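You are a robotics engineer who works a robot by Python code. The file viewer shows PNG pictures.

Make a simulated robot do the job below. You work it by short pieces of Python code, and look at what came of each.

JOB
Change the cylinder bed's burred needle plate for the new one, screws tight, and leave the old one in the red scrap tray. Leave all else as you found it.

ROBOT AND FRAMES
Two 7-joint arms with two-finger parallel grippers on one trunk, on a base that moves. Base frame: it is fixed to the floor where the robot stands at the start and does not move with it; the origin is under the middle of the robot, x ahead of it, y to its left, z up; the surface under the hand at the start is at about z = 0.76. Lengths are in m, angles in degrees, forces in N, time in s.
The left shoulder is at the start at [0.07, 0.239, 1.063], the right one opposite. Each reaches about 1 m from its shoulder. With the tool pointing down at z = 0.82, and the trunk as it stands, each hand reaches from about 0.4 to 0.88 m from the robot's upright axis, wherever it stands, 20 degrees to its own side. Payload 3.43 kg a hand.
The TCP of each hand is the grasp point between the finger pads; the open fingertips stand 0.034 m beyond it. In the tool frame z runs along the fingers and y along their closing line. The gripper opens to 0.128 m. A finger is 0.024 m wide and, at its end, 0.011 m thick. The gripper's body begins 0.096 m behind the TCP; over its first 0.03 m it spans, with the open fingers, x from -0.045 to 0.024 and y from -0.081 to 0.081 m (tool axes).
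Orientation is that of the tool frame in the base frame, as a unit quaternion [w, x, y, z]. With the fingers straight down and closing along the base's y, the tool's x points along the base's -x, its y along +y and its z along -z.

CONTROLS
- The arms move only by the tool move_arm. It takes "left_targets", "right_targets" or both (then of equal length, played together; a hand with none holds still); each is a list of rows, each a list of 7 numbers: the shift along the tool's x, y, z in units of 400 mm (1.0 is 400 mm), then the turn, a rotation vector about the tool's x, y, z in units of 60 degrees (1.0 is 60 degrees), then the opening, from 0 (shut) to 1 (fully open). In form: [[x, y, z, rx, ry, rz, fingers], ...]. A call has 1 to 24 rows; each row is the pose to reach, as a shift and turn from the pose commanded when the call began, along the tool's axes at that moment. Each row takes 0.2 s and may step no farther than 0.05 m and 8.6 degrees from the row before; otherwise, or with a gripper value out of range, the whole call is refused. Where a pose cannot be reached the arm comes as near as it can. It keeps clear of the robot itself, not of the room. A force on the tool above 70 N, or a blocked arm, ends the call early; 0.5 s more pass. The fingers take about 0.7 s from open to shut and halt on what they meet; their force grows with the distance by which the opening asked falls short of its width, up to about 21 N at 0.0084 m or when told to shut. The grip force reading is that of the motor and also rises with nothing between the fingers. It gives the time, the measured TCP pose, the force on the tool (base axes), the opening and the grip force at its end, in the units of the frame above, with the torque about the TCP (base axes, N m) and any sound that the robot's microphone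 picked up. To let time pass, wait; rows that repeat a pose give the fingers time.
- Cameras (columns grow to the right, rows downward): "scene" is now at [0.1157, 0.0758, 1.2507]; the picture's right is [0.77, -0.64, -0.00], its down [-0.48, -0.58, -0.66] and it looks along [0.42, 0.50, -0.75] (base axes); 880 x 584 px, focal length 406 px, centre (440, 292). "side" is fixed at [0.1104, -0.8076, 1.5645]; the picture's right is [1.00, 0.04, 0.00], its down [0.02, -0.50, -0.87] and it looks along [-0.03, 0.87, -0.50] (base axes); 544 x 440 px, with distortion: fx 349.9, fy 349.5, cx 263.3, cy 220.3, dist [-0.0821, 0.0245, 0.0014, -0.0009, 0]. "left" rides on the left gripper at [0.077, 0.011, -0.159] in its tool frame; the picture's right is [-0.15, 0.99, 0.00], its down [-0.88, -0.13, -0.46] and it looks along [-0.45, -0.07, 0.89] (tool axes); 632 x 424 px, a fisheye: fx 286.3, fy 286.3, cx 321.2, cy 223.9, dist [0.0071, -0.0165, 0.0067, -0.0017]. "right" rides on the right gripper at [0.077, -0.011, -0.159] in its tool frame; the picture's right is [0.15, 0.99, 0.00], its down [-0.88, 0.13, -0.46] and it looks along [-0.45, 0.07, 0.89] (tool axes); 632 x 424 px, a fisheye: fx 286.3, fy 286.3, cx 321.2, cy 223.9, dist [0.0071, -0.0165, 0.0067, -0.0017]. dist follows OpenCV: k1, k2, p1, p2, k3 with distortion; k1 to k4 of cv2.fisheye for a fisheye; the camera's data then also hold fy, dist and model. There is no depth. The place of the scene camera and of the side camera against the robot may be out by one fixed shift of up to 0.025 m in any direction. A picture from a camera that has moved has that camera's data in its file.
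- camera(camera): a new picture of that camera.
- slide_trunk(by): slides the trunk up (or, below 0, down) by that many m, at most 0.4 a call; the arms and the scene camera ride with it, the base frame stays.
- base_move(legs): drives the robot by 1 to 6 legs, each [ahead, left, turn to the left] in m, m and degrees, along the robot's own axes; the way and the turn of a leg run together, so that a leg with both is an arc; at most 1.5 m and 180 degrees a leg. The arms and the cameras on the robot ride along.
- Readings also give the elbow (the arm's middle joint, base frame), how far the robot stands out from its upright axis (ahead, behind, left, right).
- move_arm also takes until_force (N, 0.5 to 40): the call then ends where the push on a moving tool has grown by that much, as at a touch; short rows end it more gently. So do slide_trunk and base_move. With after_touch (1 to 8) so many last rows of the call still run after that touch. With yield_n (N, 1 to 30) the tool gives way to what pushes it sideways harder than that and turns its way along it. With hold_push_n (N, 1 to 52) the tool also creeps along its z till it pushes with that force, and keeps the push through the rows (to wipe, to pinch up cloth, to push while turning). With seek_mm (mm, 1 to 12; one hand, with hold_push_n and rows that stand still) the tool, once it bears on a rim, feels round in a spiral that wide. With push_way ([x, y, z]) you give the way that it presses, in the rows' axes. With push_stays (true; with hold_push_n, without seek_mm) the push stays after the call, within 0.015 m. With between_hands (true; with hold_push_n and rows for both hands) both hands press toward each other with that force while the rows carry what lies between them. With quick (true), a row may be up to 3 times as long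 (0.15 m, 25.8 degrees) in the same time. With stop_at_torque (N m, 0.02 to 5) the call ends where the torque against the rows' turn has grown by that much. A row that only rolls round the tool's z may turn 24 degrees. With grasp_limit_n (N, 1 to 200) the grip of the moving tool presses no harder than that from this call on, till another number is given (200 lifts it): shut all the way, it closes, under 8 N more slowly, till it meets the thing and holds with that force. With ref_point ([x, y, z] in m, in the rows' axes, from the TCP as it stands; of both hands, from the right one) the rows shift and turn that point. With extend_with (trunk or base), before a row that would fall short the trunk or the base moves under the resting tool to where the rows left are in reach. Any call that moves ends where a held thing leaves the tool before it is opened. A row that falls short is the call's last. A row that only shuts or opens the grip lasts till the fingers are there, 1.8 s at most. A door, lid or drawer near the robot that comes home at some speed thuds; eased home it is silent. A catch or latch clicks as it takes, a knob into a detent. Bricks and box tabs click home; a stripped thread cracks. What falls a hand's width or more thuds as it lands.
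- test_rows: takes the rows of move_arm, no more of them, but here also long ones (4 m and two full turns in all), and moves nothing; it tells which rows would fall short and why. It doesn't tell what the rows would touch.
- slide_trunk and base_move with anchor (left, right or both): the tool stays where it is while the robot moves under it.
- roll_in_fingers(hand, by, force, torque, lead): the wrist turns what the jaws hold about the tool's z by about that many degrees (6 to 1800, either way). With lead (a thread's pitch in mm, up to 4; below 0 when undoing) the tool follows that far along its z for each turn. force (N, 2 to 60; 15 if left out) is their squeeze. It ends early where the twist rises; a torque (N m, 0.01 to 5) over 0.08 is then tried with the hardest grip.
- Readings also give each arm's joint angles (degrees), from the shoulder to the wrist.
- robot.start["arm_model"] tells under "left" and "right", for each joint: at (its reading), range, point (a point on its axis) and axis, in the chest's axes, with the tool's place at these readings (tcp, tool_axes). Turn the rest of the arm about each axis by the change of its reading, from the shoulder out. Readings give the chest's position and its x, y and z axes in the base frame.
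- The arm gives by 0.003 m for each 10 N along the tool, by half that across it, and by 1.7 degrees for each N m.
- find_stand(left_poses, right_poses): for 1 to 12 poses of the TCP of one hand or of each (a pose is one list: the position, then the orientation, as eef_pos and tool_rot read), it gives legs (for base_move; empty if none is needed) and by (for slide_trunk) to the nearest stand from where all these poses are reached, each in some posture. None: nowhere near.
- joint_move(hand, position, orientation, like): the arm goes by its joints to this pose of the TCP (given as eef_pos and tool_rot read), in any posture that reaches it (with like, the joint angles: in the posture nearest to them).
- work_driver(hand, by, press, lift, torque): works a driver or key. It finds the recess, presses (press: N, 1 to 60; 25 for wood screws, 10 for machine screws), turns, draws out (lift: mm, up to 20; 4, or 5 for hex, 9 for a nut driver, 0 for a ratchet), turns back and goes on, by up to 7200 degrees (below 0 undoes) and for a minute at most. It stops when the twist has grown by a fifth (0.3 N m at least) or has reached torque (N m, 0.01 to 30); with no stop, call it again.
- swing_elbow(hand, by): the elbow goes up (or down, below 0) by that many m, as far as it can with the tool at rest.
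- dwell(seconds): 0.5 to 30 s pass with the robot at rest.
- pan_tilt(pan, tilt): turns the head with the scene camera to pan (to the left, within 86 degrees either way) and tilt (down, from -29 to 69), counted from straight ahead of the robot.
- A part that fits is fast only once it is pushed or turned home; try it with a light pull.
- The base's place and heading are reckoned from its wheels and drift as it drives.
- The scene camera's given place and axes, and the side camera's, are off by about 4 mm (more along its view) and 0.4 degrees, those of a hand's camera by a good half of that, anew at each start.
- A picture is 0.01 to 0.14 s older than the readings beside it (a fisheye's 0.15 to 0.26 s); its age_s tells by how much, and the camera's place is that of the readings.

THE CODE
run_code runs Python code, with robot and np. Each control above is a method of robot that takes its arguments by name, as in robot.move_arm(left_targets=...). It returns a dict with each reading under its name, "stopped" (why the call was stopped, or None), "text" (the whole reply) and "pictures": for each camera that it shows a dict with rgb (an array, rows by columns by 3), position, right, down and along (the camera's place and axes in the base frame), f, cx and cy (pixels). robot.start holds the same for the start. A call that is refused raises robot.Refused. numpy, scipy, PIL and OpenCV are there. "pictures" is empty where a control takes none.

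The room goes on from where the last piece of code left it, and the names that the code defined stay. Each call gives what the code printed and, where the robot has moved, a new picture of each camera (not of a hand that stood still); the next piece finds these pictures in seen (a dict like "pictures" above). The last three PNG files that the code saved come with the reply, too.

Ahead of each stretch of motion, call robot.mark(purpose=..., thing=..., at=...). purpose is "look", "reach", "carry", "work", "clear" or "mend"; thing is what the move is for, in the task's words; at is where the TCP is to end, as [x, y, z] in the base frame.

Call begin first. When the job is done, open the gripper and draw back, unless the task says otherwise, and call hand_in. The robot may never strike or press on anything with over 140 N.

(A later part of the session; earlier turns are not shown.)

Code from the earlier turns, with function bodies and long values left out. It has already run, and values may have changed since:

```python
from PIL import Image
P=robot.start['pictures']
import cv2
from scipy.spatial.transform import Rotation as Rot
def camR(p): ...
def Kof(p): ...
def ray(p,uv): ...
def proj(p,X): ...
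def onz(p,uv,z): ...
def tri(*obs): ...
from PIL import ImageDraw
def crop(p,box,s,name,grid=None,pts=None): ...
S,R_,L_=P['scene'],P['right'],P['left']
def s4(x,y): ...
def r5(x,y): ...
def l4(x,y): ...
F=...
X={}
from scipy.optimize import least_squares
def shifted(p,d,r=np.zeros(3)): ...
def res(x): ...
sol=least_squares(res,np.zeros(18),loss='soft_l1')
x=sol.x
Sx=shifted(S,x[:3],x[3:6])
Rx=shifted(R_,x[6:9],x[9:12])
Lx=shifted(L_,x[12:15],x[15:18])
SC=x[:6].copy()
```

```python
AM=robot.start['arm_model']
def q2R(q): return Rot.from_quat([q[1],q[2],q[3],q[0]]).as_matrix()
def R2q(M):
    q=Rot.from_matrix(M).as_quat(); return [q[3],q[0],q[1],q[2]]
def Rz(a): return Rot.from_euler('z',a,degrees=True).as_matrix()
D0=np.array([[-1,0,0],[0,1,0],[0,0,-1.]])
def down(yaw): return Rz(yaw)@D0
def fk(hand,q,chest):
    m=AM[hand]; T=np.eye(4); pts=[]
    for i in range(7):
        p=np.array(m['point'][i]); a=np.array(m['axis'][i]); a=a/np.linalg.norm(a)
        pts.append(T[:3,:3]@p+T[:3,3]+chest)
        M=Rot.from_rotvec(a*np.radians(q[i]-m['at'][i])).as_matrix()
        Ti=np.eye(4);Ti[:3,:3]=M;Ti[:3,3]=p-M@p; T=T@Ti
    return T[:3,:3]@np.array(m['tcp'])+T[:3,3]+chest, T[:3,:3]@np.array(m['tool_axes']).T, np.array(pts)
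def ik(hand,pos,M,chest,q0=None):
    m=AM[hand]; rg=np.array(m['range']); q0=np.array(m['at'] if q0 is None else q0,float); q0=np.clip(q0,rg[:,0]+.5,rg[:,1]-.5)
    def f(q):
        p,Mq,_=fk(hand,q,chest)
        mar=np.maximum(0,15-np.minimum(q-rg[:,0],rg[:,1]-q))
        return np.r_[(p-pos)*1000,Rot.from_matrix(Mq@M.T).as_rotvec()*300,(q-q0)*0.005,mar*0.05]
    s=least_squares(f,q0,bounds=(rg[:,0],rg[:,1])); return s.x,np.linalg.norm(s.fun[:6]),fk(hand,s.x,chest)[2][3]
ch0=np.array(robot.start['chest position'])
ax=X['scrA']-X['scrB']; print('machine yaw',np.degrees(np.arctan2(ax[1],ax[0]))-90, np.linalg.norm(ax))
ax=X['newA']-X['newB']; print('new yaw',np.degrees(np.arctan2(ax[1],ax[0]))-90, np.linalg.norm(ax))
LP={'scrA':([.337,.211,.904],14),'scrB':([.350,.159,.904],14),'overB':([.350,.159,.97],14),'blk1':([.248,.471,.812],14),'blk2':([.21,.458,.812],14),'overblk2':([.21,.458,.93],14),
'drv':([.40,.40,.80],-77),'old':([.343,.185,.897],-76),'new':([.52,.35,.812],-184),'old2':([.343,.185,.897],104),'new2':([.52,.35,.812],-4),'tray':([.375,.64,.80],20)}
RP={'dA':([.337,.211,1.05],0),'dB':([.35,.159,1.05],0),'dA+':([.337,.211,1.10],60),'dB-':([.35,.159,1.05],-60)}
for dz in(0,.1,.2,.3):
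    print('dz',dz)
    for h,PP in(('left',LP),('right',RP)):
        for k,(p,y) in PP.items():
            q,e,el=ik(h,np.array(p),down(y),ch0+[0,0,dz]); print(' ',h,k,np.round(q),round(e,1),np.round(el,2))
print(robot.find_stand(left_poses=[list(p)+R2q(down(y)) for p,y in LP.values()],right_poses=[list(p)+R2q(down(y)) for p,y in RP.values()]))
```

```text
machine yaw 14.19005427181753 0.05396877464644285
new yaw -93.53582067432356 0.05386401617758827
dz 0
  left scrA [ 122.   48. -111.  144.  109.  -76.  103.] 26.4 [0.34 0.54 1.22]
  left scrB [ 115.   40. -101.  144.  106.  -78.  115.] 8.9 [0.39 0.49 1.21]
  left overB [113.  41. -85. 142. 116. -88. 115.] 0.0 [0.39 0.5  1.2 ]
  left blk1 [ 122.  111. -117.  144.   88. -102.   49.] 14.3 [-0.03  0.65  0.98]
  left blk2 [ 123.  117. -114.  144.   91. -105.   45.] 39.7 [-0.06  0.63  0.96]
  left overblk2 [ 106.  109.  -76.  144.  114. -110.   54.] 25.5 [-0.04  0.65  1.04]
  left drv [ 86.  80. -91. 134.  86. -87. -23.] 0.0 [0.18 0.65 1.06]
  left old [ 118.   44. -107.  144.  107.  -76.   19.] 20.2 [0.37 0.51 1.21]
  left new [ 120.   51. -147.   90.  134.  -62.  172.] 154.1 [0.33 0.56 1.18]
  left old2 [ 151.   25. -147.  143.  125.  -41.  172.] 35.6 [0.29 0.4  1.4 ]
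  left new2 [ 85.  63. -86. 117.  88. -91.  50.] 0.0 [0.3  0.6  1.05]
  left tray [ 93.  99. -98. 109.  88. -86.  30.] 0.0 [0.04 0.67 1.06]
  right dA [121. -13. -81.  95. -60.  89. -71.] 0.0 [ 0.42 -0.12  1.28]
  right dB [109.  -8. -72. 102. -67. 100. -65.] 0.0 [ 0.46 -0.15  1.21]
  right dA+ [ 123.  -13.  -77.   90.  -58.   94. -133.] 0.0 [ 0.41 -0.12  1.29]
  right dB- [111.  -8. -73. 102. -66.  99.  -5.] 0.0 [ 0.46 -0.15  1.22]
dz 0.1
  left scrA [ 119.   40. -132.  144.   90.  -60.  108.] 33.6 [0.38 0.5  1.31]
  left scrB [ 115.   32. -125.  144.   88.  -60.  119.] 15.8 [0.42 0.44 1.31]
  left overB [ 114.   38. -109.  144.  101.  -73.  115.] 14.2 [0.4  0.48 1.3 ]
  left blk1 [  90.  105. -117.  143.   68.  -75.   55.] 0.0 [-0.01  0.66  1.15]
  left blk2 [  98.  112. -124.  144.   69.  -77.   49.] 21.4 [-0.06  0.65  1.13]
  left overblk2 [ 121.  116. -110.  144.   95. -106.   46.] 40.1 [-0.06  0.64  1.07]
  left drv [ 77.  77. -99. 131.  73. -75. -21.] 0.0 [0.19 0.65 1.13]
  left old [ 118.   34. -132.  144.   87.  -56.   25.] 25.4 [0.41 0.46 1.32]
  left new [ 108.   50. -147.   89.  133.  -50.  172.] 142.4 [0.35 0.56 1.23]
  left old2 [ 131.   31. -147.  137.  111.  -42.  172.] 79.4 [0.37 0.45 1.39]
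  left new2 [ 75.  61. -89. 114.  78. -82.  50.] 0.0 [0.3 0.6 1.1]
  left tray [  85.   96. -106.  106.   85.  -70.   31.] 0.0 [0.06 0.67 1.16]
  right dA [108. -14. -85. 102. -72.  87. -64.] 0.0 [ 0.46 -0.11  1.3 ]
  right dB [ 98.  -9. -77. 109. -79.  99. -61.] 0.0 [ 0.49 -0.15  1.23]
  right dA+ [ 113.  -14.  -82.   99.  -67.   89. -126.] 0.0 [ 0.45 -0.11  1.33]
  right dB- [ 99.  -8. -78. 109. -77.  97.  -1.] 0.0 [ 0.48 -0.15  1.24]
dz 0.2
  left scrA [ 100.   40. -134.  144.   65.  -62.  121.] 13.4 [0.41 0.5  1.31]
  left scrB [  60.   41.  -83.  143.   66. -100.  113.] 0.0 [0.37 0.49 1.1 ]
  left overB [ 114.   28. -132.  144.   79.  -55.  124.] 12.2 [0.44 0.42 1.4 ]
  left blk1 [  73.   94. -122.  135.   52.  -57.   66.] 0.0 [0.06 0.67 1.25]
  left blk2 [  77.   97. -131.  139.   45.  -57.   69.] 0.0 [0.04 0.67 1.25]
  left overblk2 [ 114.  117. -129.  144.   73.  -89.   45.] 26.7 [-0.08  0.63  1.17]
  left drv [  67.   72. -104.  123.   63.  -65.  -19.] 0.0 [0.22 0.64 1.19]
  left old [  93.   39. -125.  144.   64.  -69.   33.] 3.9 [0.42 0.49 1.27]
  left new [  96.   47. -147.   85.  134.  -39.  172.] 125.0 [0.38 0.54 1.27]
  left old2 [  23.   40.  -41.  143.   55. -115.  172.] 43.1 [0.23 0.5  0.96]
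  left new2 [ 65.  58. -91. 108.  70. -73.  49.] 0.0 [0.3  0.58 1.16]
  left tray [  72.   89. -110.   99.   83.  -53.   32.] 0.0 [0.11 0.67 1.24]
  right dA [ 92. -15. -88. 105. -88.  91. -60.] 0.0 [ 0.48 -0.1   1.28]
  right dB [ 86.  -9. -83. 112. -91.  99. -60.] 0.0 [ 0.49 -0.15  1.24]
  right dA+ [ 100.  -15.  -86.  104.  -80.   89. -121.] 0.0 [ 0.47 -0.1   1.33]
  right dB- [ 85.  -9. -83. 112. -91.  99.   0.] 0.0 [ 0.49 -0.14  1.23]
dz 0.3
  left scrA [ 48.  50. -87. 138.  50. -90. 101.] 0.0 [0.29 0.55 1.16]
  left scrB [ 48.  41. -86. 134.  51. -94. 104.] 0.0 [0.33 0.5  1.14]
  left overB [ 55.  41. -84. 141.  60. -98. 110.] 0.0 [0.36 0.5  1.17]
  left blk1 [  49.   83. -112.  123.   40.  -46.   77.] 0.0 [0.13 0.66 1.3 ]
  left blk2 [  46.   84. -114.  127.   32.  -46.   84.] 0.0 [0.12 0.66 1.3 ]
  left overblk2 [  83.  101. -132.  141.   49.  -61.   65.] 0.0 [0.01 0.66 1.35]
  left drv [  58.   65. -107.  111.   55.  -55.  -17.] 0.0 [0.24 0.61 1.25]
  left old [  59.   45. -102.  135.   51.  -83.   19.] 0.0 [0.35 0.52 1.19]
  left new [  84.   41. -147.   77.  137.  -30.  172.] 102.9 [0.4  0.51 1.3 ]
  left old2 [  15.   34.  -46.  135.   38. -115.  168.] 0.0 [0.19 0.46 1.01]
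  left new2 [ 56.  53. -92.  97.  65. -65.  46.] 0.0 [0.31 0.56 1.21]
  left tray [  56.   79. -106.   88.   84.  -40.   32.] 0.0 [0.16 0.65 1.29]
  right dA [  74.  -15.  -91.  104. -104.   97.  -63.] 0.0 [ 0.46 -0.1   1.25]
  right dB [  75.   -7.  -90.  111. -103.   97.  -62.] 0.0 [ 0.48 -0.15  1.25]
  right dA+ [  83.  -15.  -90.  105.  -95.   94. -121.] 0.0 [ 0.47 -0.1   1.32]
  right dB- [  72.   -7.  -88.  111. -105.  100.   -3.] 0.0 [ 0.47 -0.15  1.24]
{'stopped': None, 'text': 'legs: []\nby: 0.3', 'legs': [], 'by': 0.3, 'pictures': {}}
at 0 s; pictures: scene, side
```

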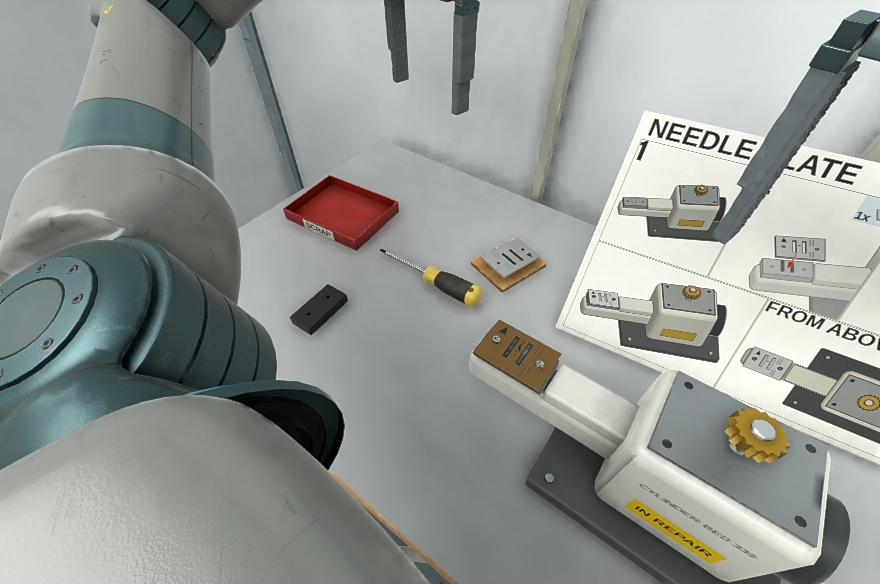

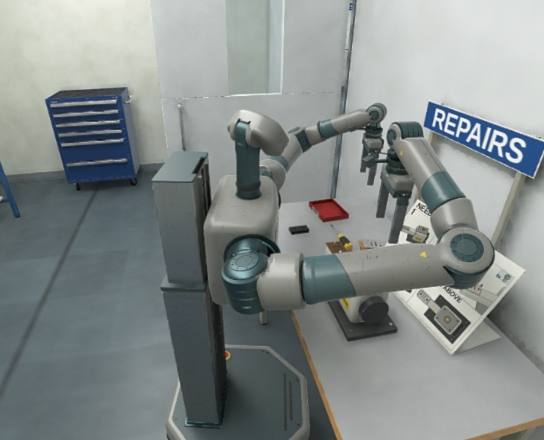

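```python
def tilt(M,axis,deg): return M@Rot.from_rotvec(np.radians(deg)*np.eye(3)[axis]).as_matrix()
ML=tilt(down(-77),1,-45); print(ML)
MR=tilt(down(-77),1,45); print(MR)
hp=np.array([.33,.30,1.0])
LP2={k:(np.array(p),down(y)) for k,(p,y) in LP.items() if k not in('old2','new')}
LP2['ho']=(hp,ML); LP2['park']=(np.array([.3,.48,1.0]),down(-60))
RP2={k:(np.array(p),down(-77)) for k,(p,y) in RP.items() if k!='dB-'}
RP2['ho']=(hp-0.06*MR[:,2],MR); RP2['park']=(np.array([.36,-.10,1.18]),down(-77))
for off in([-.15,0,.1],[-.15,.08,.1],[-.2,.08,.05],[-.16,.05,.15]):
    print('off',off)
    for h,PP in(('left',LP2),('right',RP2)):
        for k,(p,M) in PP.items():
            q,e,el=ik(h,p,M,ch0+off); print(' ',h,k,np.round(q),round(e,1),np.round(el,2))
```

```text
[[-0.1591  0.9744  0.1591]
 [ 0.689   0.225  -0.689 ]
 [-0.7071  0.     -0.7071]]
[[-0.1591  0.9744 -0.1591]
 [ 0.689   0.225   0.689 ]
 [ 0.7071  0.     -0.7071]]
off [-0.15, 0, 0.1]
  left scrA [ 82.  47. -84. 125.  86. -93.  91.] 0.0 [0.23 0.53 1.12]
  left scrB [ 82.  40. -83. 122.  85. -94.  96.] 0.0 [0.27 0.49 1.12]
  left overB [ 90.  40. -83. 121.  94. -96.  96.] 0.0 [0.27 0.49 1.17]
  left blk1 [ 79.  85. -99. 125.  77. -74.  56.] 0.0 [-0.01  0.66  1.15]
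  left blk2 [  80.   88. -102.  132.   75.  -74.   60.] 0.0 [-0.04  0.67  1.15]
  left overblk2 [ 93.  91. -92. 135.  90. -90.  58.] 0.0 [-0.06  0.67  1.16]
  left drv [ 77.  63. -93. 105.  80. -78. -33.] 0.0 [0.14 0.6  1.11]
  left old [ 83.  44. -86. 124.  85. -92.   4.] 0.0 [0.25 0.51 1.12]
  left new2 [ 77.  46. -87.  83.  82. -83.  33.] 0.0 [0.23 0.52 1.1 ]
  left tray [ 77.  76. -93.  83.  89. -74.  27.] 0.0 [0.05 0.65 1.13]
  left ho [ 82.  82. -81. 122. 120. -57. -45.] 0.0 [0.02 0.66 1.16]
  left park [ 95.  81. -84. 118.  96. -99. -22.] 0.0 [0.02 0.66 1.18]
  right dA [102. -11. -85.  81. -78.  94. -10.] 0.0 [ 0.32 -0.13  1.26]
  right dB [ 97.  -5. -80.  88. -83. 100.  -9.] 0.0 [ 0.34 -0.17  1.22]
  right dA+ [108. -11. -85.  78. -72.  95. -12.] 0.0 [ 0.31 -0.12  1.3 ]
  right ho [ 72.  -2. -60.  95. -97.  77. -14.] 0.0 [ 0.33 -0.2   1.05]
  right park [116.  29. -85. 104. -63. 100. -24.] 0.0 [ 0.27 -0.42  1.34]
off [-0.15, 0.08, 0.1]
  left scrA [ 81.  36. -83. 123.  85. -95. 100.] 0.0 [0.28 0.54 1.11]
  left scrB [ 81.  28. -83. 118.  85. -96. 103.] 0.0 [0.31 0.49 1.11]
  left overB [ 90.  28. -84. 118.  94. -96. 103.] 0.0 [0.31 0.49 1.17]
  left blk1 [ 75.  77. -95. 132.  74. -78.  71.] 0.0 [0.04 0.73 1.13]
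  left blk2 [ 74.  79. -96. 139.  71. -78.  76.] 0.0 [0.03 0.73 1.13]
  left overblk2 [ 90.  81. -89. 142.  90. -90.  75.] 0.0 [0.02 0.74 1.16]
  left drv [ 76.  55. -92. 109.  78. -80. -22.] 0.0 [0.18 0.65 1.1 ]
  left old [ 83.  32. -86. 121.  85. -93.  12.] 0.0 [0.3  0.52 1.12]
  left new2 [ 77.  40. -87.  85.  81. -84.  42.] 0.0 [0.26 0.57 1.09]
  left tray [ 76.  75. -93.  95.  85. -74.  41.] 0.0 [0.06 0.72 1.13]
  left ho [ 78.  73. -76. 129. 109. -53. -28.] 0.0 [0.07 0.72 1.14]
  left park [ 94.  74. -82. 125.  98. -99.  -8.] 0.0 [0.07 0.72 1.18]
  right dA [ 97.  -1. -79.  94. -82. 100.  -6.] 0.0 [ 0.34 -0.12  1.22]
  right dB [ 97.   6. -79.  99. -81. 100.  -8.] 0.0 [ 0.35 -0.17  1.22]
  right dA+ [103.  -1. -79.  92. -76. 100.  -8.] 0.0 [ 0.34 -0.12  1.27]
  right ho [ 70.   8. -58. 104. -93.  79. -14.] 0.0 [ 0.33 -0.19  1.03]
  right park [120.  39. -90. 107. -62. 101. -31.] 0.0 [ 0.23 -0.4   1.34]
off [-0.2, 0.08, 0.05]
  left scrA [ 88.  34. -83. 114.  91. -96.  93.] 0.0 [0.24 0.53 1.11]
  left scrB [ 88.  27. -83. 109.  90. -96.  95.] 0.0 [0.27 0.49 1.11]
  left overB [ 96.  27. -83. 107.  98. -97.  95.] 0.0 [0.27 0.48 1.16]
  left blk1 [ 80.  73. -90. 126.  82. -84.  67.] 0.0 [0.02 0.72 1.09]
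  left blk2 [ 80.  76. -91. 133.  81. -84.  72.] 0.0 [0.01 0.73 1.09]
  left overblk2 [ 94.  76. -85. 134.  97. -96.  72.] 0.0 [0.01 0.73 1.13]
  left drv [ 81.  52. -89. 101.  83. -85. -27.] 0.0 [0.16 0.63 1.07]
  left old [ 87.  31. -83. 111.  90. -96.   4.] 0.0 [0.26 0.51 1.1 ]
  left new2 [ 82.  35. -86.  74.  84. -88.  35.] 0.0 [0.24 0.54 1.07]
  left tray [ 80.  70. -89.  87.  87. -82.  37.] 0.0 [0.05 0.71 1.09]
  left ho [ 79.  67. -68. 120. 112. -62. -28.] 0.0 [0.07 0.7  1.09]
  left park [ 106.   68.  -90.  115.  102. -101.  -12.] 0.0 [0.05 0.7  1.17]
  right dA [104.  -2. -81.  83. -77. 100. -17.] 0.0 [ 0.28 -0.12  1.22]
  right dB [104.   5. -81.  87. -77. 100. -18.] 0.0 [ 0.29 -0.17  1.22]
  right dA+ [110.  -2. -83.  78. -71. 100. -19.] 0.0 [ 0.27 -0.11  1.27]
  right ho [ 78.   7. -58.  93. -85.  78. -20.] 0.0 [ 0.29 -0.19  1.05]
  right park [127.  33. -98.  93. -58. 101. -43.] 0.0 [ 0.17 -0.37  1.34]
off [-0.16, 0.05, 0.15]
  left scrA [ 75.  40. -84. 121.  79. -93.  95.] 0.0 [0.25 0.54 1.13]
  left scrB [ 75.  32. -84. 117.  78. -94.  97.] 0.0 [0.28 0.49 1.12]
  left overB [ 84.  32. -83. 118.  87. -95.  99.] 0.0 [0.29 0.49 1.18]
  left blk1 [ 70.  77. -97. 125.  70. -71.  66.] 0.0 [0.03 0.7  1.17]
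  left blk2 [ 69.  79. -99. 132.  67. -71.  71.] 0.0 [0.01 0.7  1.17]
  left overblk2 [ 85.  84. -94. 138.  83. -84.  68.] 0.0 [-0.01  0.71  1.2 ]
  left drv [ 73.  56. -94. 103.  76. -74. -28.] 0.0 [0.17 0.62 1.13]
  left old [ 78.  36. -89. 119.  79. -89.   7.] 0.0 [0.27 0.51 1.14]
  left new2 [ 73.  40. -88.  79.  79. -79.  36.] 0.0 [0.25 0.54 1.12]
  left tray [ 71.  72. -93.  86.  86. -69.  34.] 0.0 [0.06 0.69 1.16]
  left ho [ 74.  75. -79. 125. 110. -50. -38.] 0.0 [0.05 0.69 1.18]
  left park [ 90.  77. -87. 122.  92. -93. -14.] 0.0 [0.04 0.7  1.22]
  right dA [ 91.  -5. -80.  90. -89. 100.  -8.] 0.0 [ 0.34 -0.12  1.23]
  right dB [ 91.   2. -80.  96. -88. 100.  -9.] 0.0 [ 0.34 -0.17  1.23]
  right dA+ [ 97.  -5. -80.  88. -83. 100.  -8.] 0.0 [ 0.33 -0.12  1.27]
  right ho [ 66.   5. -60. 100. -97.  77. -18.] 0.0 [ 0.31 -0.2   1.05]
  right park [110.  35. -85. 109. -68. 100. -26.] 0.0 [ 0.25 -0.41  1.34]
at 0 s; pictures: none, as the robot has not moved
```

```python
def ortho(p,c,ex,ey,w,h,res,name=None,grid=0.01):
    # rectified view of a plane: centre c, axes ex (right), ey (up)
    xs=(np.arange(int(w/res))+.5)*res-w/2; ys=h/2-(np.arange(int(h/res))+.5)*res
    gx,gy=np.meshgrid(xs,ys); Xs=c+gx.reshape(-1,1)*ex+gy.reshape(-1,1)*ey
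    uv=proj(p,Xs).reshape(len(ys),len(xs),2).astype(np.float32)
    im=Image.fromarray(cv2.remap(np.asarray(p['rgb']).astype(np.uint8),uv[...,0],uv[...,1],cv2.INTER_CUBIC))
    if grid:
        d=ImageDraw.Draw(im)
        for i in range(-int(w/2/grid),int(w/2/grid)+1):
            for j in range(-int(h/2/grid),int(h/2/grid)+1):
                x=(i*grid+w/2)/res;y=(h/2-j*grid)/res; col=(255,0,0) if i==0 and j==0 else (0,90,255)
                d.line([(x-3,y),(x+3,y)],fill=col);d.line([(x,y-3),(x,y+3)],fill=col)
    if name: im.save(name)
    return im
def stack(ims,name,horiz=False):
    a=[np.asarray(i) for i in ims]; Image.fromarray(np.concatenate(a,1 if horiz else 0)).save(name)
tip=X['tip']; hc=X['hangh']-[0,0,.0155]; dd=(tip-hc)/np.linalg.norm(tip-hc)
ims=[]
for p in(Sx,Lx,Rx):
    c=tip-0.1*dd; v=c-p['position']; ey=np.cross(dd,v); ey/=np.linalg.norm(ey)
    ims.append(ortho(p,c,dd,ey,.24,.06,.0002))
stack(ims,'a.png'); print(dd)
crop(S,(540,90,700,350),4,'b.png',20)
crop(L_,(80,150,160,360),5,'c.png',10)
```

```text
[-0.2186  0.9744 -0.0532]
at 0 s; pictures: a.png, b.png, c.png
```

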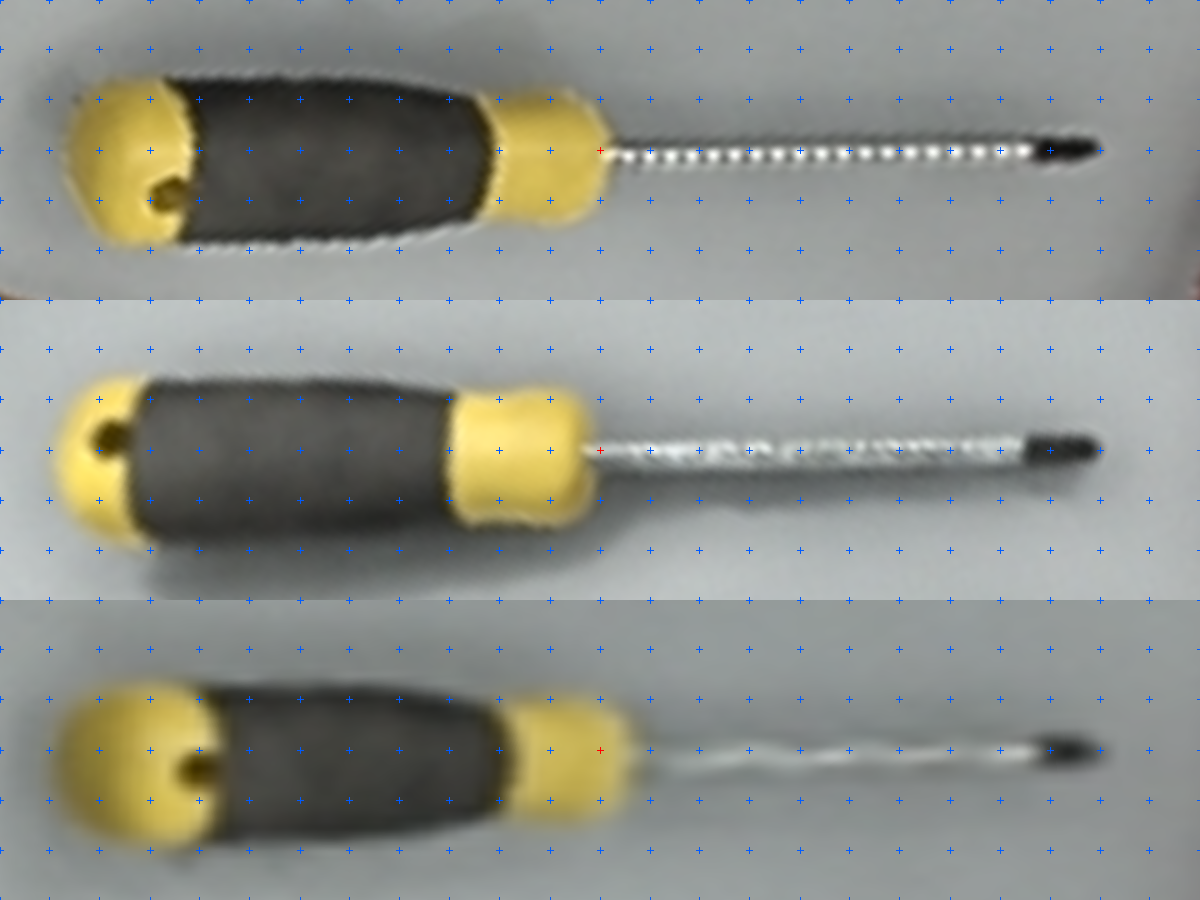

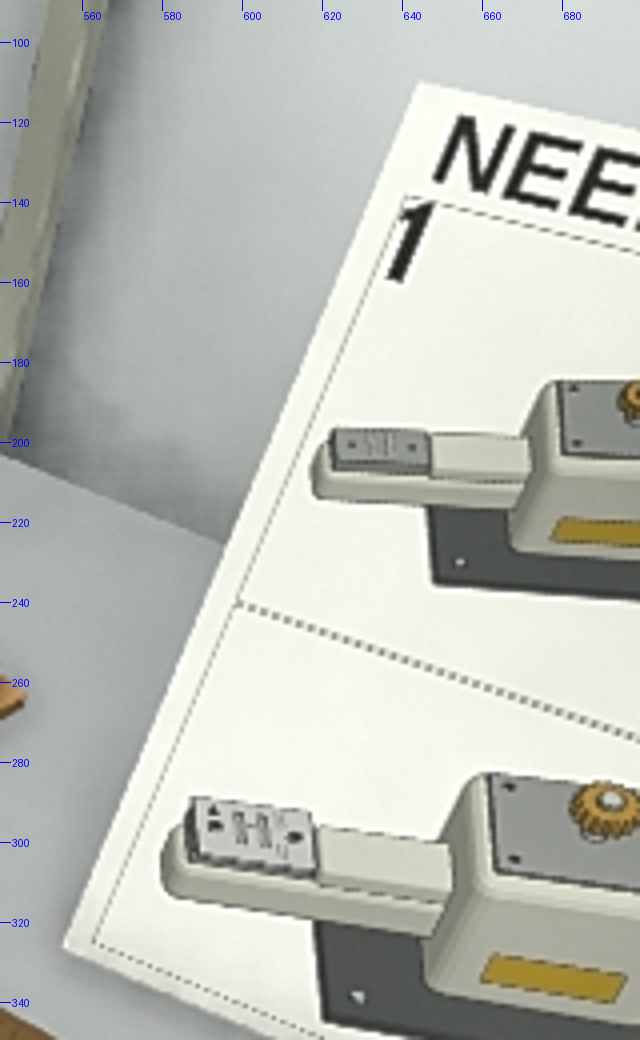

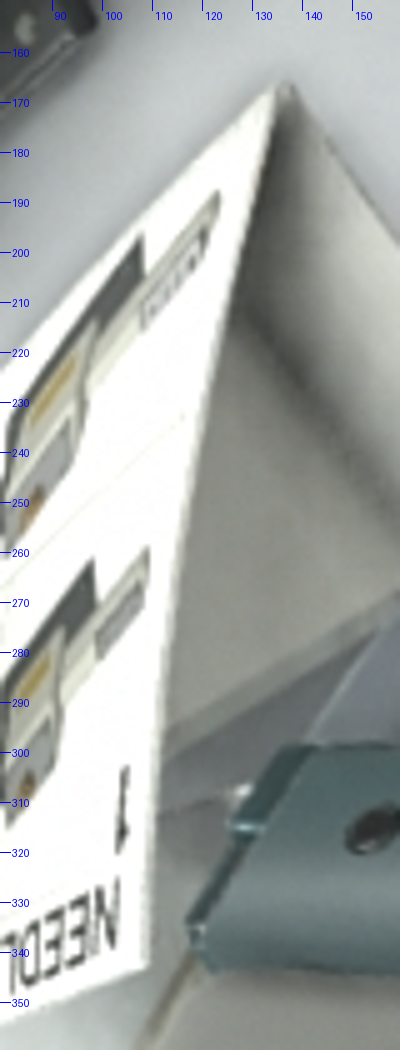

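```python
X['cardTL'],e=tri((Sx,(644,109.5)),(Lx,(109,342.5))); print(X['cardTL'],e)
ST={'r':robot.start}
def show(r,hands=('left','right')):
    ST['r']=r
    print('t',r['time'],'stopped',r['stopped'])
    for h in hands:
        print(' ',h,np.array(r[h+'_eef_pos']),'F',r[h+'_force'],'T',r[h+'_wrist_torque'],'w',r[h+'_width'],'g',r[h+'_grip_force'],'q',r[h+'_joint angles'])
    for k in r:
        if k not in robot.start and k!='pictures': print('  ',k,':',r[k])
robot.mark(purpose='reach',thing='screwdriver',at=[0.40,0.405,0.797])
r=robot.base_move(legs=[[-0.16,0.05,0]]); show(r)
r=robot.slide_trunk(by=0.12); show(r); print(r['text'])
```

```text
[0.6227 0.2689 1.0226] [0.0009, 0.0009]
t 2.1 stopped None
  left [0.3482 0.5867 1.0195] F [0.5, 0.1, -0.9] T [0.0, 0.03, 0.03] w 0.1282 g 0.1 q [105.4, 73.4, -78.5, 97.5, 98.4, -115.3, 26.5]
  right [0.2842 0.0779 1.0795] F [0.8, -1.0, -0.2] T [-0.01, 0.02, 0.02] w 0.128 g 0.0 q [101.5, 8.2, -61.2, 105.7, -69.1, 115.1, -74.8]
t 4.2 stopped None
  left [0.3486 0.5878 1.1384] F [1.0, -0.5, -1.4] T [0.0, 0.01, -0.04] w 0.1282 g 0.0 q [105.3, 73.5, -78.5, 97.6, 98.4, -115.3, 26.5]
  right [0.2857 0.0768 1.1988] F [0.0, 0.4, 0.0] T [-0.02, -0.01, 0.02] w 0.128 g 0.0 q [101.4, 8.3, -61.2, 105.9, -69.0, 115.1, -74.7]
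time: 4.2
left_eef_pos: [0.3486, 0.5878, 1.1384]
left_tool_rot: [-0.002, 0.001, 1.0, -0.001]
left_force: [1.0, -0.5, -1.4]
left_wrist_torque: [0.0, 0.01, -0.04]
left_width: 0.1282
left_grip_force: 0.0
left_joint angles: [105.3, 73.5, -78.5, 97.6, 98.4, -115.3, 26.5]
left_elbow: [0.057, 0.6924, 1.23]
right_eef_pos: [0.2857, 0.0768, 1.1988]
right_tool_rot: [-0.001, 0.001, 1.0, 0.0]
right_force: [0.0, 0.4, 0.0]
right_wrist_torque: [-0.02, -0.01, 0.02]
right_width: 0.128
right_grip_force: 0.0
right_joint angles: [101.4, 8.3, -61.2, 105.9, -69.0, 115.1, -74.7]
right_elbow: [0.3303, -0.2227, 1.2832]
trunk travel left (down, up): [-0.663, 0.277]
robot x, y, heading: [-0.1569, 0.0529, -0.2]
stands out: [0.565, 0.299, 0.715, 0.344]
chest position: [-0.1514, 0.0536, 1.1827]
chest axes: [[1.0, -0.0013, -0.0038], [0.0013, 1.0, -0.0022], [0.0038, 0.0022, 1.0]]
head pan, tilt: [50.2, 48.8]
at 4 s; pictures: scene, right, left, side
```

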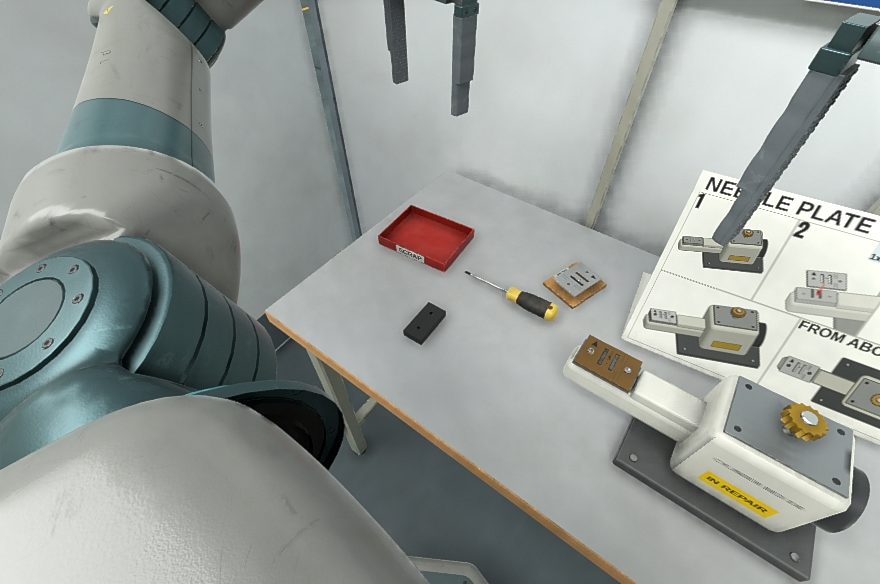

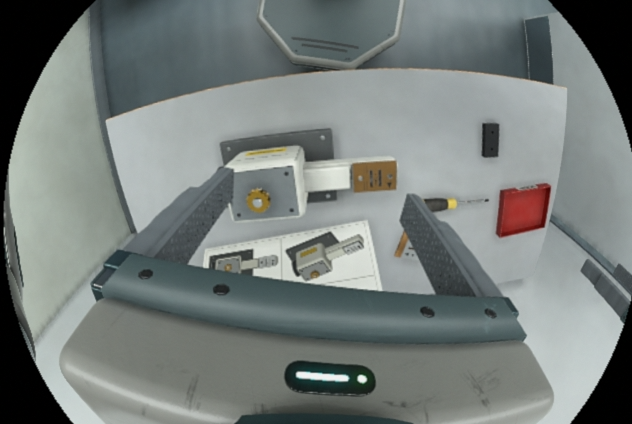

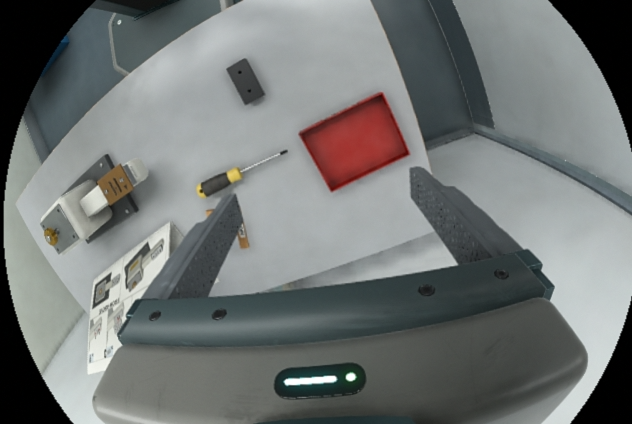

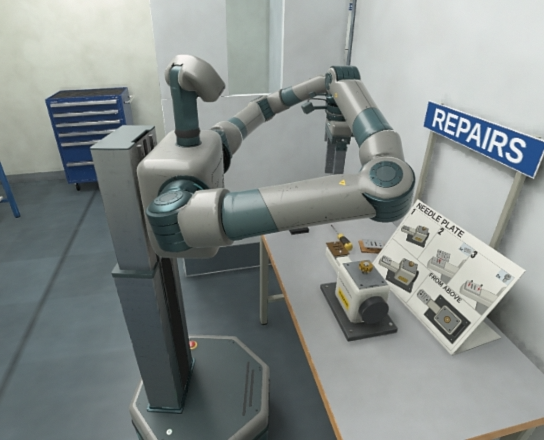

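```python
P1=dict(seen)
crop(P1['side'],(370,190,535,360),6,'a.png')
pts=np.array([X[k] for k in X])
S1=shifted(P1['scene'],SC[:3],SC[3:])
crop(S1,(370,190,660,410),4,'b.png',20,proj(S1,pts))
crop(P1['left'],(90,50,320,230),5,'c.png',20,proj(P1['left'],pts))
```

```text
at 4 s; pictures: a.png, b.png, c.png
```

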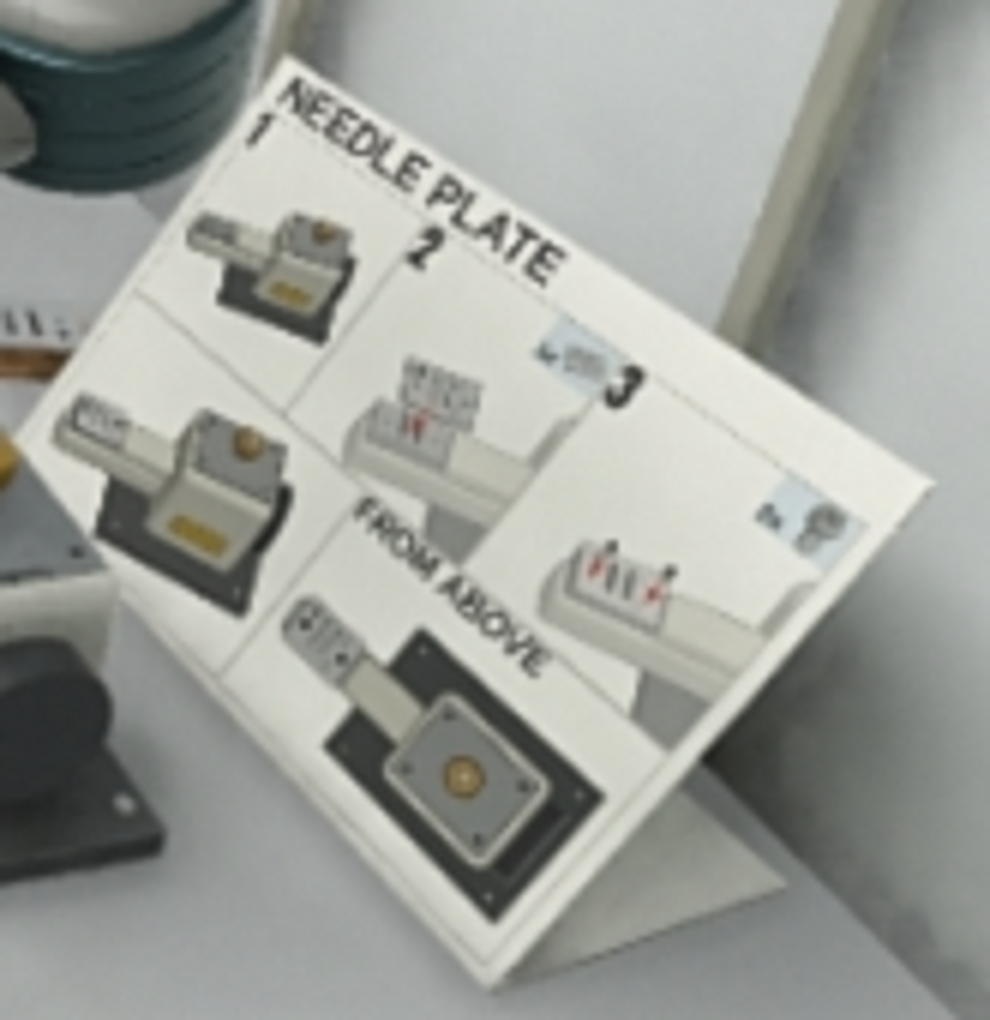

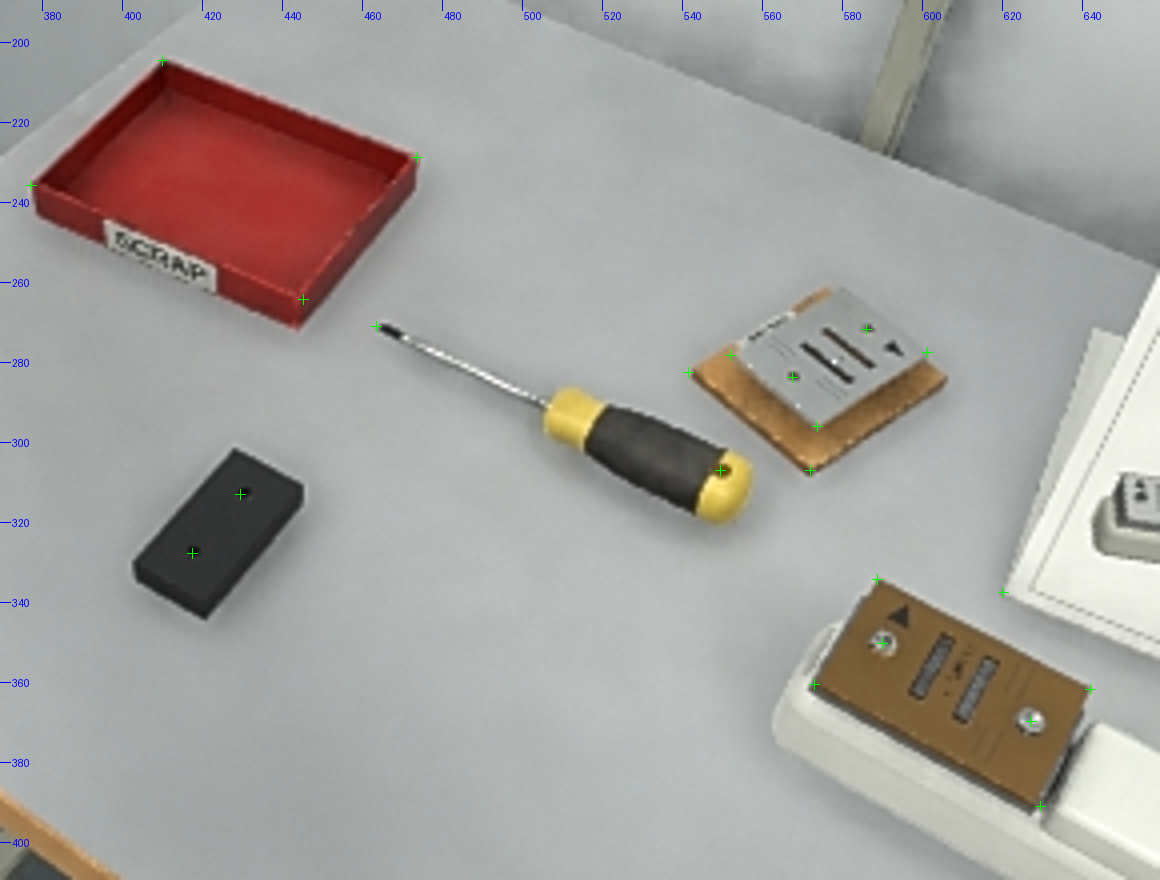

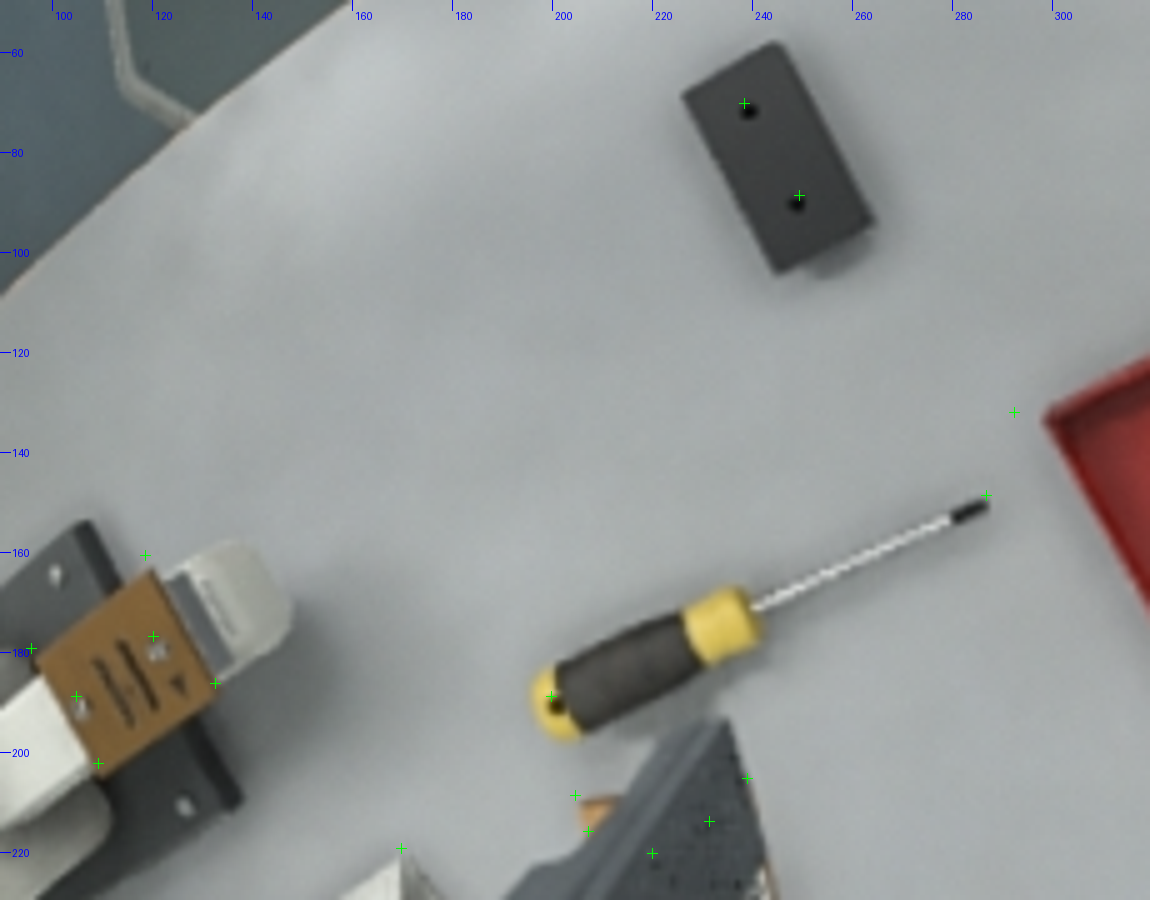

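```python
from scipy.spatial.transform import Slerp
from scipy.ndimage import gaussian_filter1d
OPEN={'left':1.0,'right':1.0}
def pose(h):
    r=ST['r']; return np.array(r[h+'_eef_pos'],float),q2R(r[h+'_tool_rot'])
def dense(h,wps,blend=0.06):
    # wps: list of (pos, R or None, width or None); gives a dense rounded path and its length in rows of full step
    p0,M0=pose(h); ps=[p0];Ms=[M0];gs=[OPEN[h]]
    for w in wps:
        ps.append(np.array(w[0],float)); Ms.append(Ms[-1] if len(w)<2 or w[1] is None else w[1]); gs.append(gs[-1] if len(w)<3 or w[2] is None else min(1,w[2]/0.128))
    ps=np.array(ps); RR=Rot.from_matrix(np.array(Ms))
    seg=[max(np.linalg.norm(ps[i+1]-ps[i])/0.05,np.degrees((RR[i+1]*RR[i].inv()).magnitude())/8.6,1e-3) for i in range(len(ps)-1)]
    t=np.r_[0,np.cumsum(seg)]; tt=np.linspace(0,t[-1],401)
    Pp=np.c_[[np.interp(tt,t,ps[:,k]) for k in range(3)]].T
    Q=Slerp(t,RR)(tt).as_quat()
    for i in range(1,len(Q)):
        if Q[i]@Q[i-1]<0: Q[i]*=-1
    A=np.c_[Pp,Q]
    if len(ps)>2:
        sg=min(60,max(1,(blend/0.05/3)/t[-1]*400))
        E=np.r_[2*A[0]-A[:0:-1],A,2*A[-1]-A[-2::-1]]; A=gaussian_filter1d(E,sg,axis=0)[400:801]
    return A,np.interp(tt,t,gs),t[-1]
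def prof(n):
    if n<=2: return np.arange(1,n+1)/n
    k=np.arange(n)+.5; ramp=min(3,n/3); v=np.minimum(1,np.minimum(k,n-k)/ramp); return np.cumsum(v)/v.sum()
def mkrows(h,A,G,n):
    p0,M0=pose(h); rows=[]
    for s in prof(n):
        a=np.array([np.interp(s*400,np.arange(401),A[:,k]) for k in range(7)]); g=np.interp(s*400,np.arange(401),G)
        M=Rot.from_quat(a[3:]).as_matrix()
        rows.append([float(v) for v in np.r_[M0.T@(a[:3]-p0)/0.4,np.degrees(Rot.from_matrix(M0.T@M).as_rotvec())/60,np.clip(g,0,1)]])
    return rows
def go(left=None,right=None,speed=0.8,n=None,test=False,blend=0.06,quiet=False,**kw):
    D={h:dense(h,w,blend) for h,w in(('left',left),('right',right)) if w}
    Lm=max(d[2] for d in D.values())
    if n is None:
        n=2
        while np.diff(np.r_[0,prof(n)]).max()*Lm>speed and n<24: n+=1
    args={h+'_targets':mkrows(h,d[0],d[1],n) for h,d in D.items()}
    if test:
        print('rows',n,'maxstep',np.diff(np.r_[0,prof(n)]).max()*Lm); print(robot.test_rows(**args)['text']); return
    r=robot.move_arm(**args,**kw)
    for h in D: OPEN[h]=args[h+'_targets'][-1][6]
    if quiet: ST['r']=r
    else: show(r,tuple(D))
    return r
def grip(h,w,**kw):
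    g=min(1,w/0.128); r=robot.move_arm(**{h+'_targets':[[0,0,0,0,0,0,g]]},**kw); OPEN[h]=g; show(r,(h,)); return r
def cam(c,n=1):
    ps=[robot.camera(camera=c)['pictures'][c] for _ in range(n)]
    p=dict(ps[-1]); p['rgb']=np.mean([q['rgb'] for q in ps],0).round().astype(np.uint8); return p
P1={c:cam(c) for c in('scene','left','right')}
G0=tip-0.116*dd
print(G0)
yawD=np.degrees(np.arctan2(dd[1],dd[0]))-180
w=[([G0[0],G0[1],0.865],down(yawD),0.06)]
go(left=w,test=True)
robot.mark(purpose='reach',thing='screwdriver',at=[float(G0[0]),float(G0[1]),0.797])
r=go(left=w)
PL=cam('left')
ims=[]
for p in(PL,P1['left'],shifted(P1['scene'],SC[:3],SC[3:])):
    c=tip-0.1*dd; v=c-p['position']; ey=np.cross(dd,v); ey/=np.linalg.norm(ey); print(ey)
    ims.append(ortho(p,c,dd,ey,.24,.06,.0002))
stack(ims,'a.png')
```

```text
[0.3995 0.4042 0.7727]
rows 15 maxstep 0.7484830194041061
every row is in reach
t 8.5 stopped None
  left [0.3963 0.4041 0.8656] F [0.8, 0.7, 0.0] T [0.02, -0.02, -0.02] w 0.0611 g 0.0 q [80.8, 59.4, -89.8, 110.0, 82.8, -84.0, -26.2]
   left joints allow a turn about the tool's z of : [140.0, -200.0]
[-0.9756 -0.2169  0.035 ]
[-0.9635 -0.2241 -0.1467]
[-0.744  -0.2017 -0.637 ]
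at 8 s; pictures: scene, left, side, a.png
```

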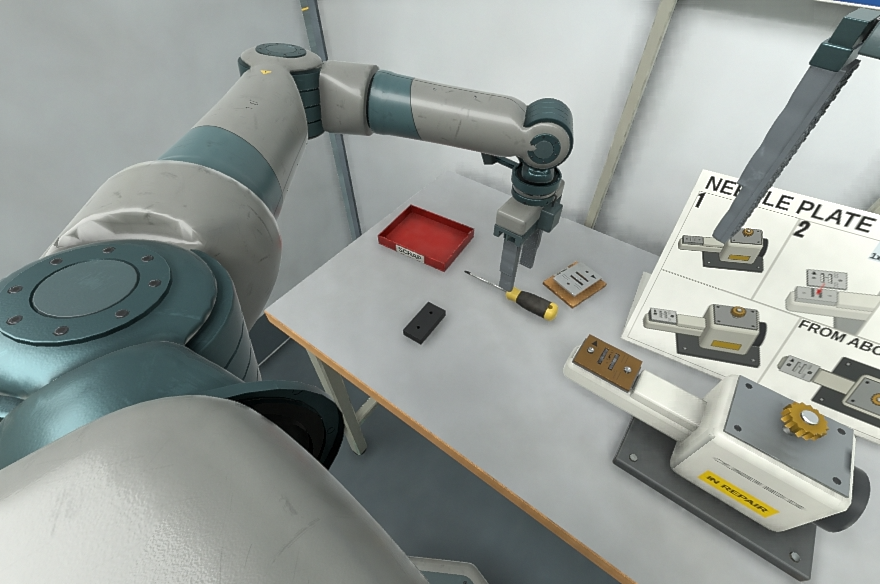

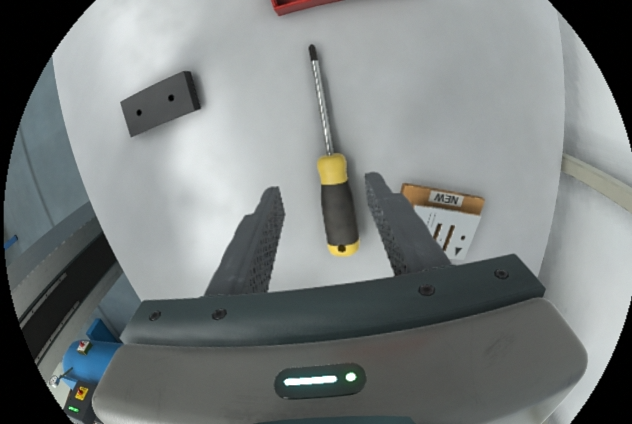

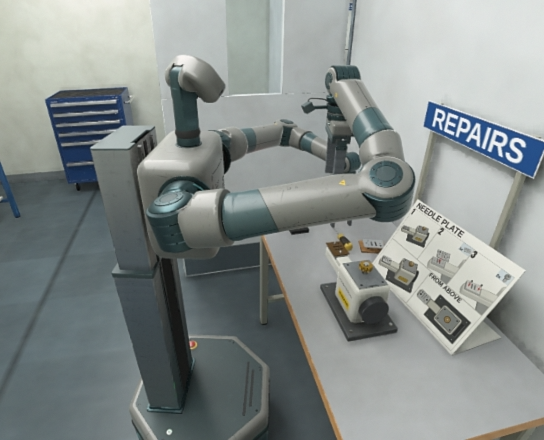

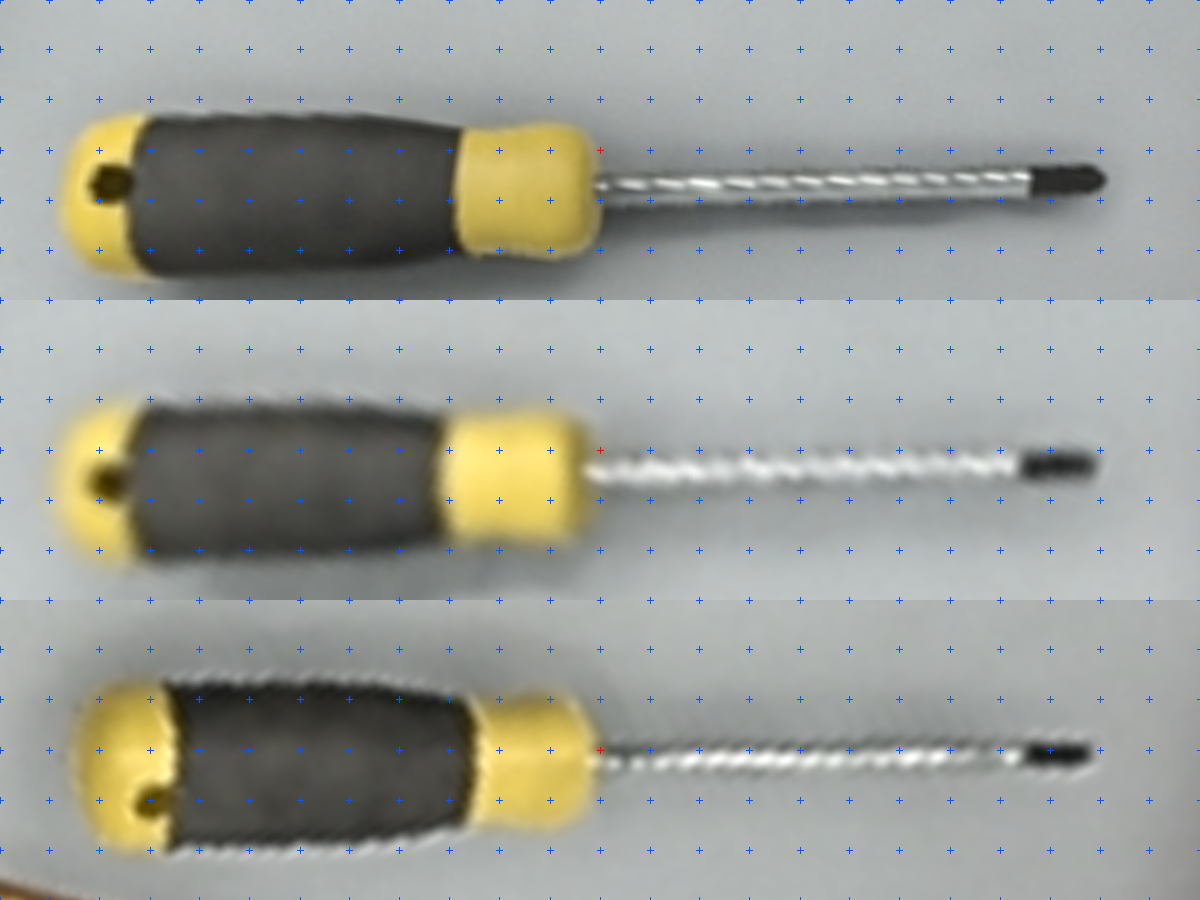

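```python
def toolcam(p,h,r=None):
    r=r or ST['r']; p0=np.array(r[h+'_eef_pos']);M=q2R(r[h+'_tool_rot']); q=dict(p)
    q['position']=M.T@(p['position']-p0)
    for k in('right','down','along'): q[k]=M.T@p[k]
    return q
TL=toolcam(PL,'left'); TL0=toolcam(P['left'],'left',robot.start); TR0=toolcam(P['right'],'right',robot.start)
for t in(TL,TL0,TR0): print(t['position'],t['right'],t['down'],t['along'])
print(ST['r']['text'])
def fpts(w,s): return np.array([[x,s*(w/2+t),z] for x in(.012,-.012) for t in(0,.011) for z in(.034,)]+[[.012,s*w/2,z] for z in(0.02,0,-.02,-.04)]+[[-.012,s*w/2,z] for z in(0.02,0,-.02)])
def fview(t,w,s,sc=8):
    uv=proj(t,fpts(w,s)); c=uv[0].round().astype(int)
    crop(t,(c[0]-35,c[1]-15,c[0]+35,c[1]+65),sc,'t.png',10,uv); return Image.open('t.png').copy()
a=[fview(TL,.0611,s) for s in(-1,1)];b=[fview(TL0,.1282,s) for s in(-1,1)];c_=[fview(TR0,.128,s) for s in(-1,1)]
stack(a,'a.png',True);stack(b,'b.png',True);stack(c_,'c.png',True)
```

```text
[ 0.0753  0.0124 -0.1607] [-0.1457  0.9893  0.0018] [-0.8808 -0.1288 -0.4556] [-0.4505 -0.0678  0.8902]
[ 0.0781  0.0105 -0.1611] [-0.1464  0.9892 -0.0005] [-0.8794 -0.1304 -0.4577] [-0.4529 -0.0666  0.8891]
[ 0.0773 -0.0102 -0.1591] [0.1484 0.9889 0.0003] [-0.8798  0.1321 -0.4566] [-0.4515  0.0675  0.8897]
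time: 8.5
left_eef_pos: [0.3963, 0.4041, 0.8656]
left_tool_rot: [0.002, 0.624, 0.781, -0.001]
left_force: [0.8, 0.7, 0.0]
left_wrist_torque: [0.02, -0.02, -0.02]
left_width: 0.0611
left_grip_force: 0.0
left_joint angles: [80.8, 59.4, -89.8, 110.0, 82.8, -84.0, -26.2]
left_elbow: [0.1569, 0.644, 1.1443]
right_eef_pos: [0.2838, 0.0769, 1.2003]
right_tool_rot: [-0.001, 0.001, 1.0, 0.0]
right_force: [0.1, 0.1, -0.5]
right_wrist_torque: [-0.01, -0.01, 0.03]
right_width: 0.128
right_grip_force: 0.0
right_joint angles: [101.6, 8.1, -61.2, 105.7, -69.0, 115.2, -74.8]
right_elbow: [0.3303, -0.2234, 1.2839]
left joints allow a turn about the tool's z of: [140.0, -200.0]
trunk travel left (down, up): [-0.663, 0.277]
robot x, y, heading: [-0.1569, 0.0529, -0.2]
stands out: [0.622, 0.299, 0.667, 0.344]
chest position: [-0.1526, 0.0528, 1.1814]
chest axes: [[1.0, -0.0013, -0.004], [0.0013, 1.0, -0.0016], [0.004, 0.0016, 1.0]]
head pan, tilt: [50.2, 48.8]
at 8 s; pictures: a.png, b.png, c.png
```

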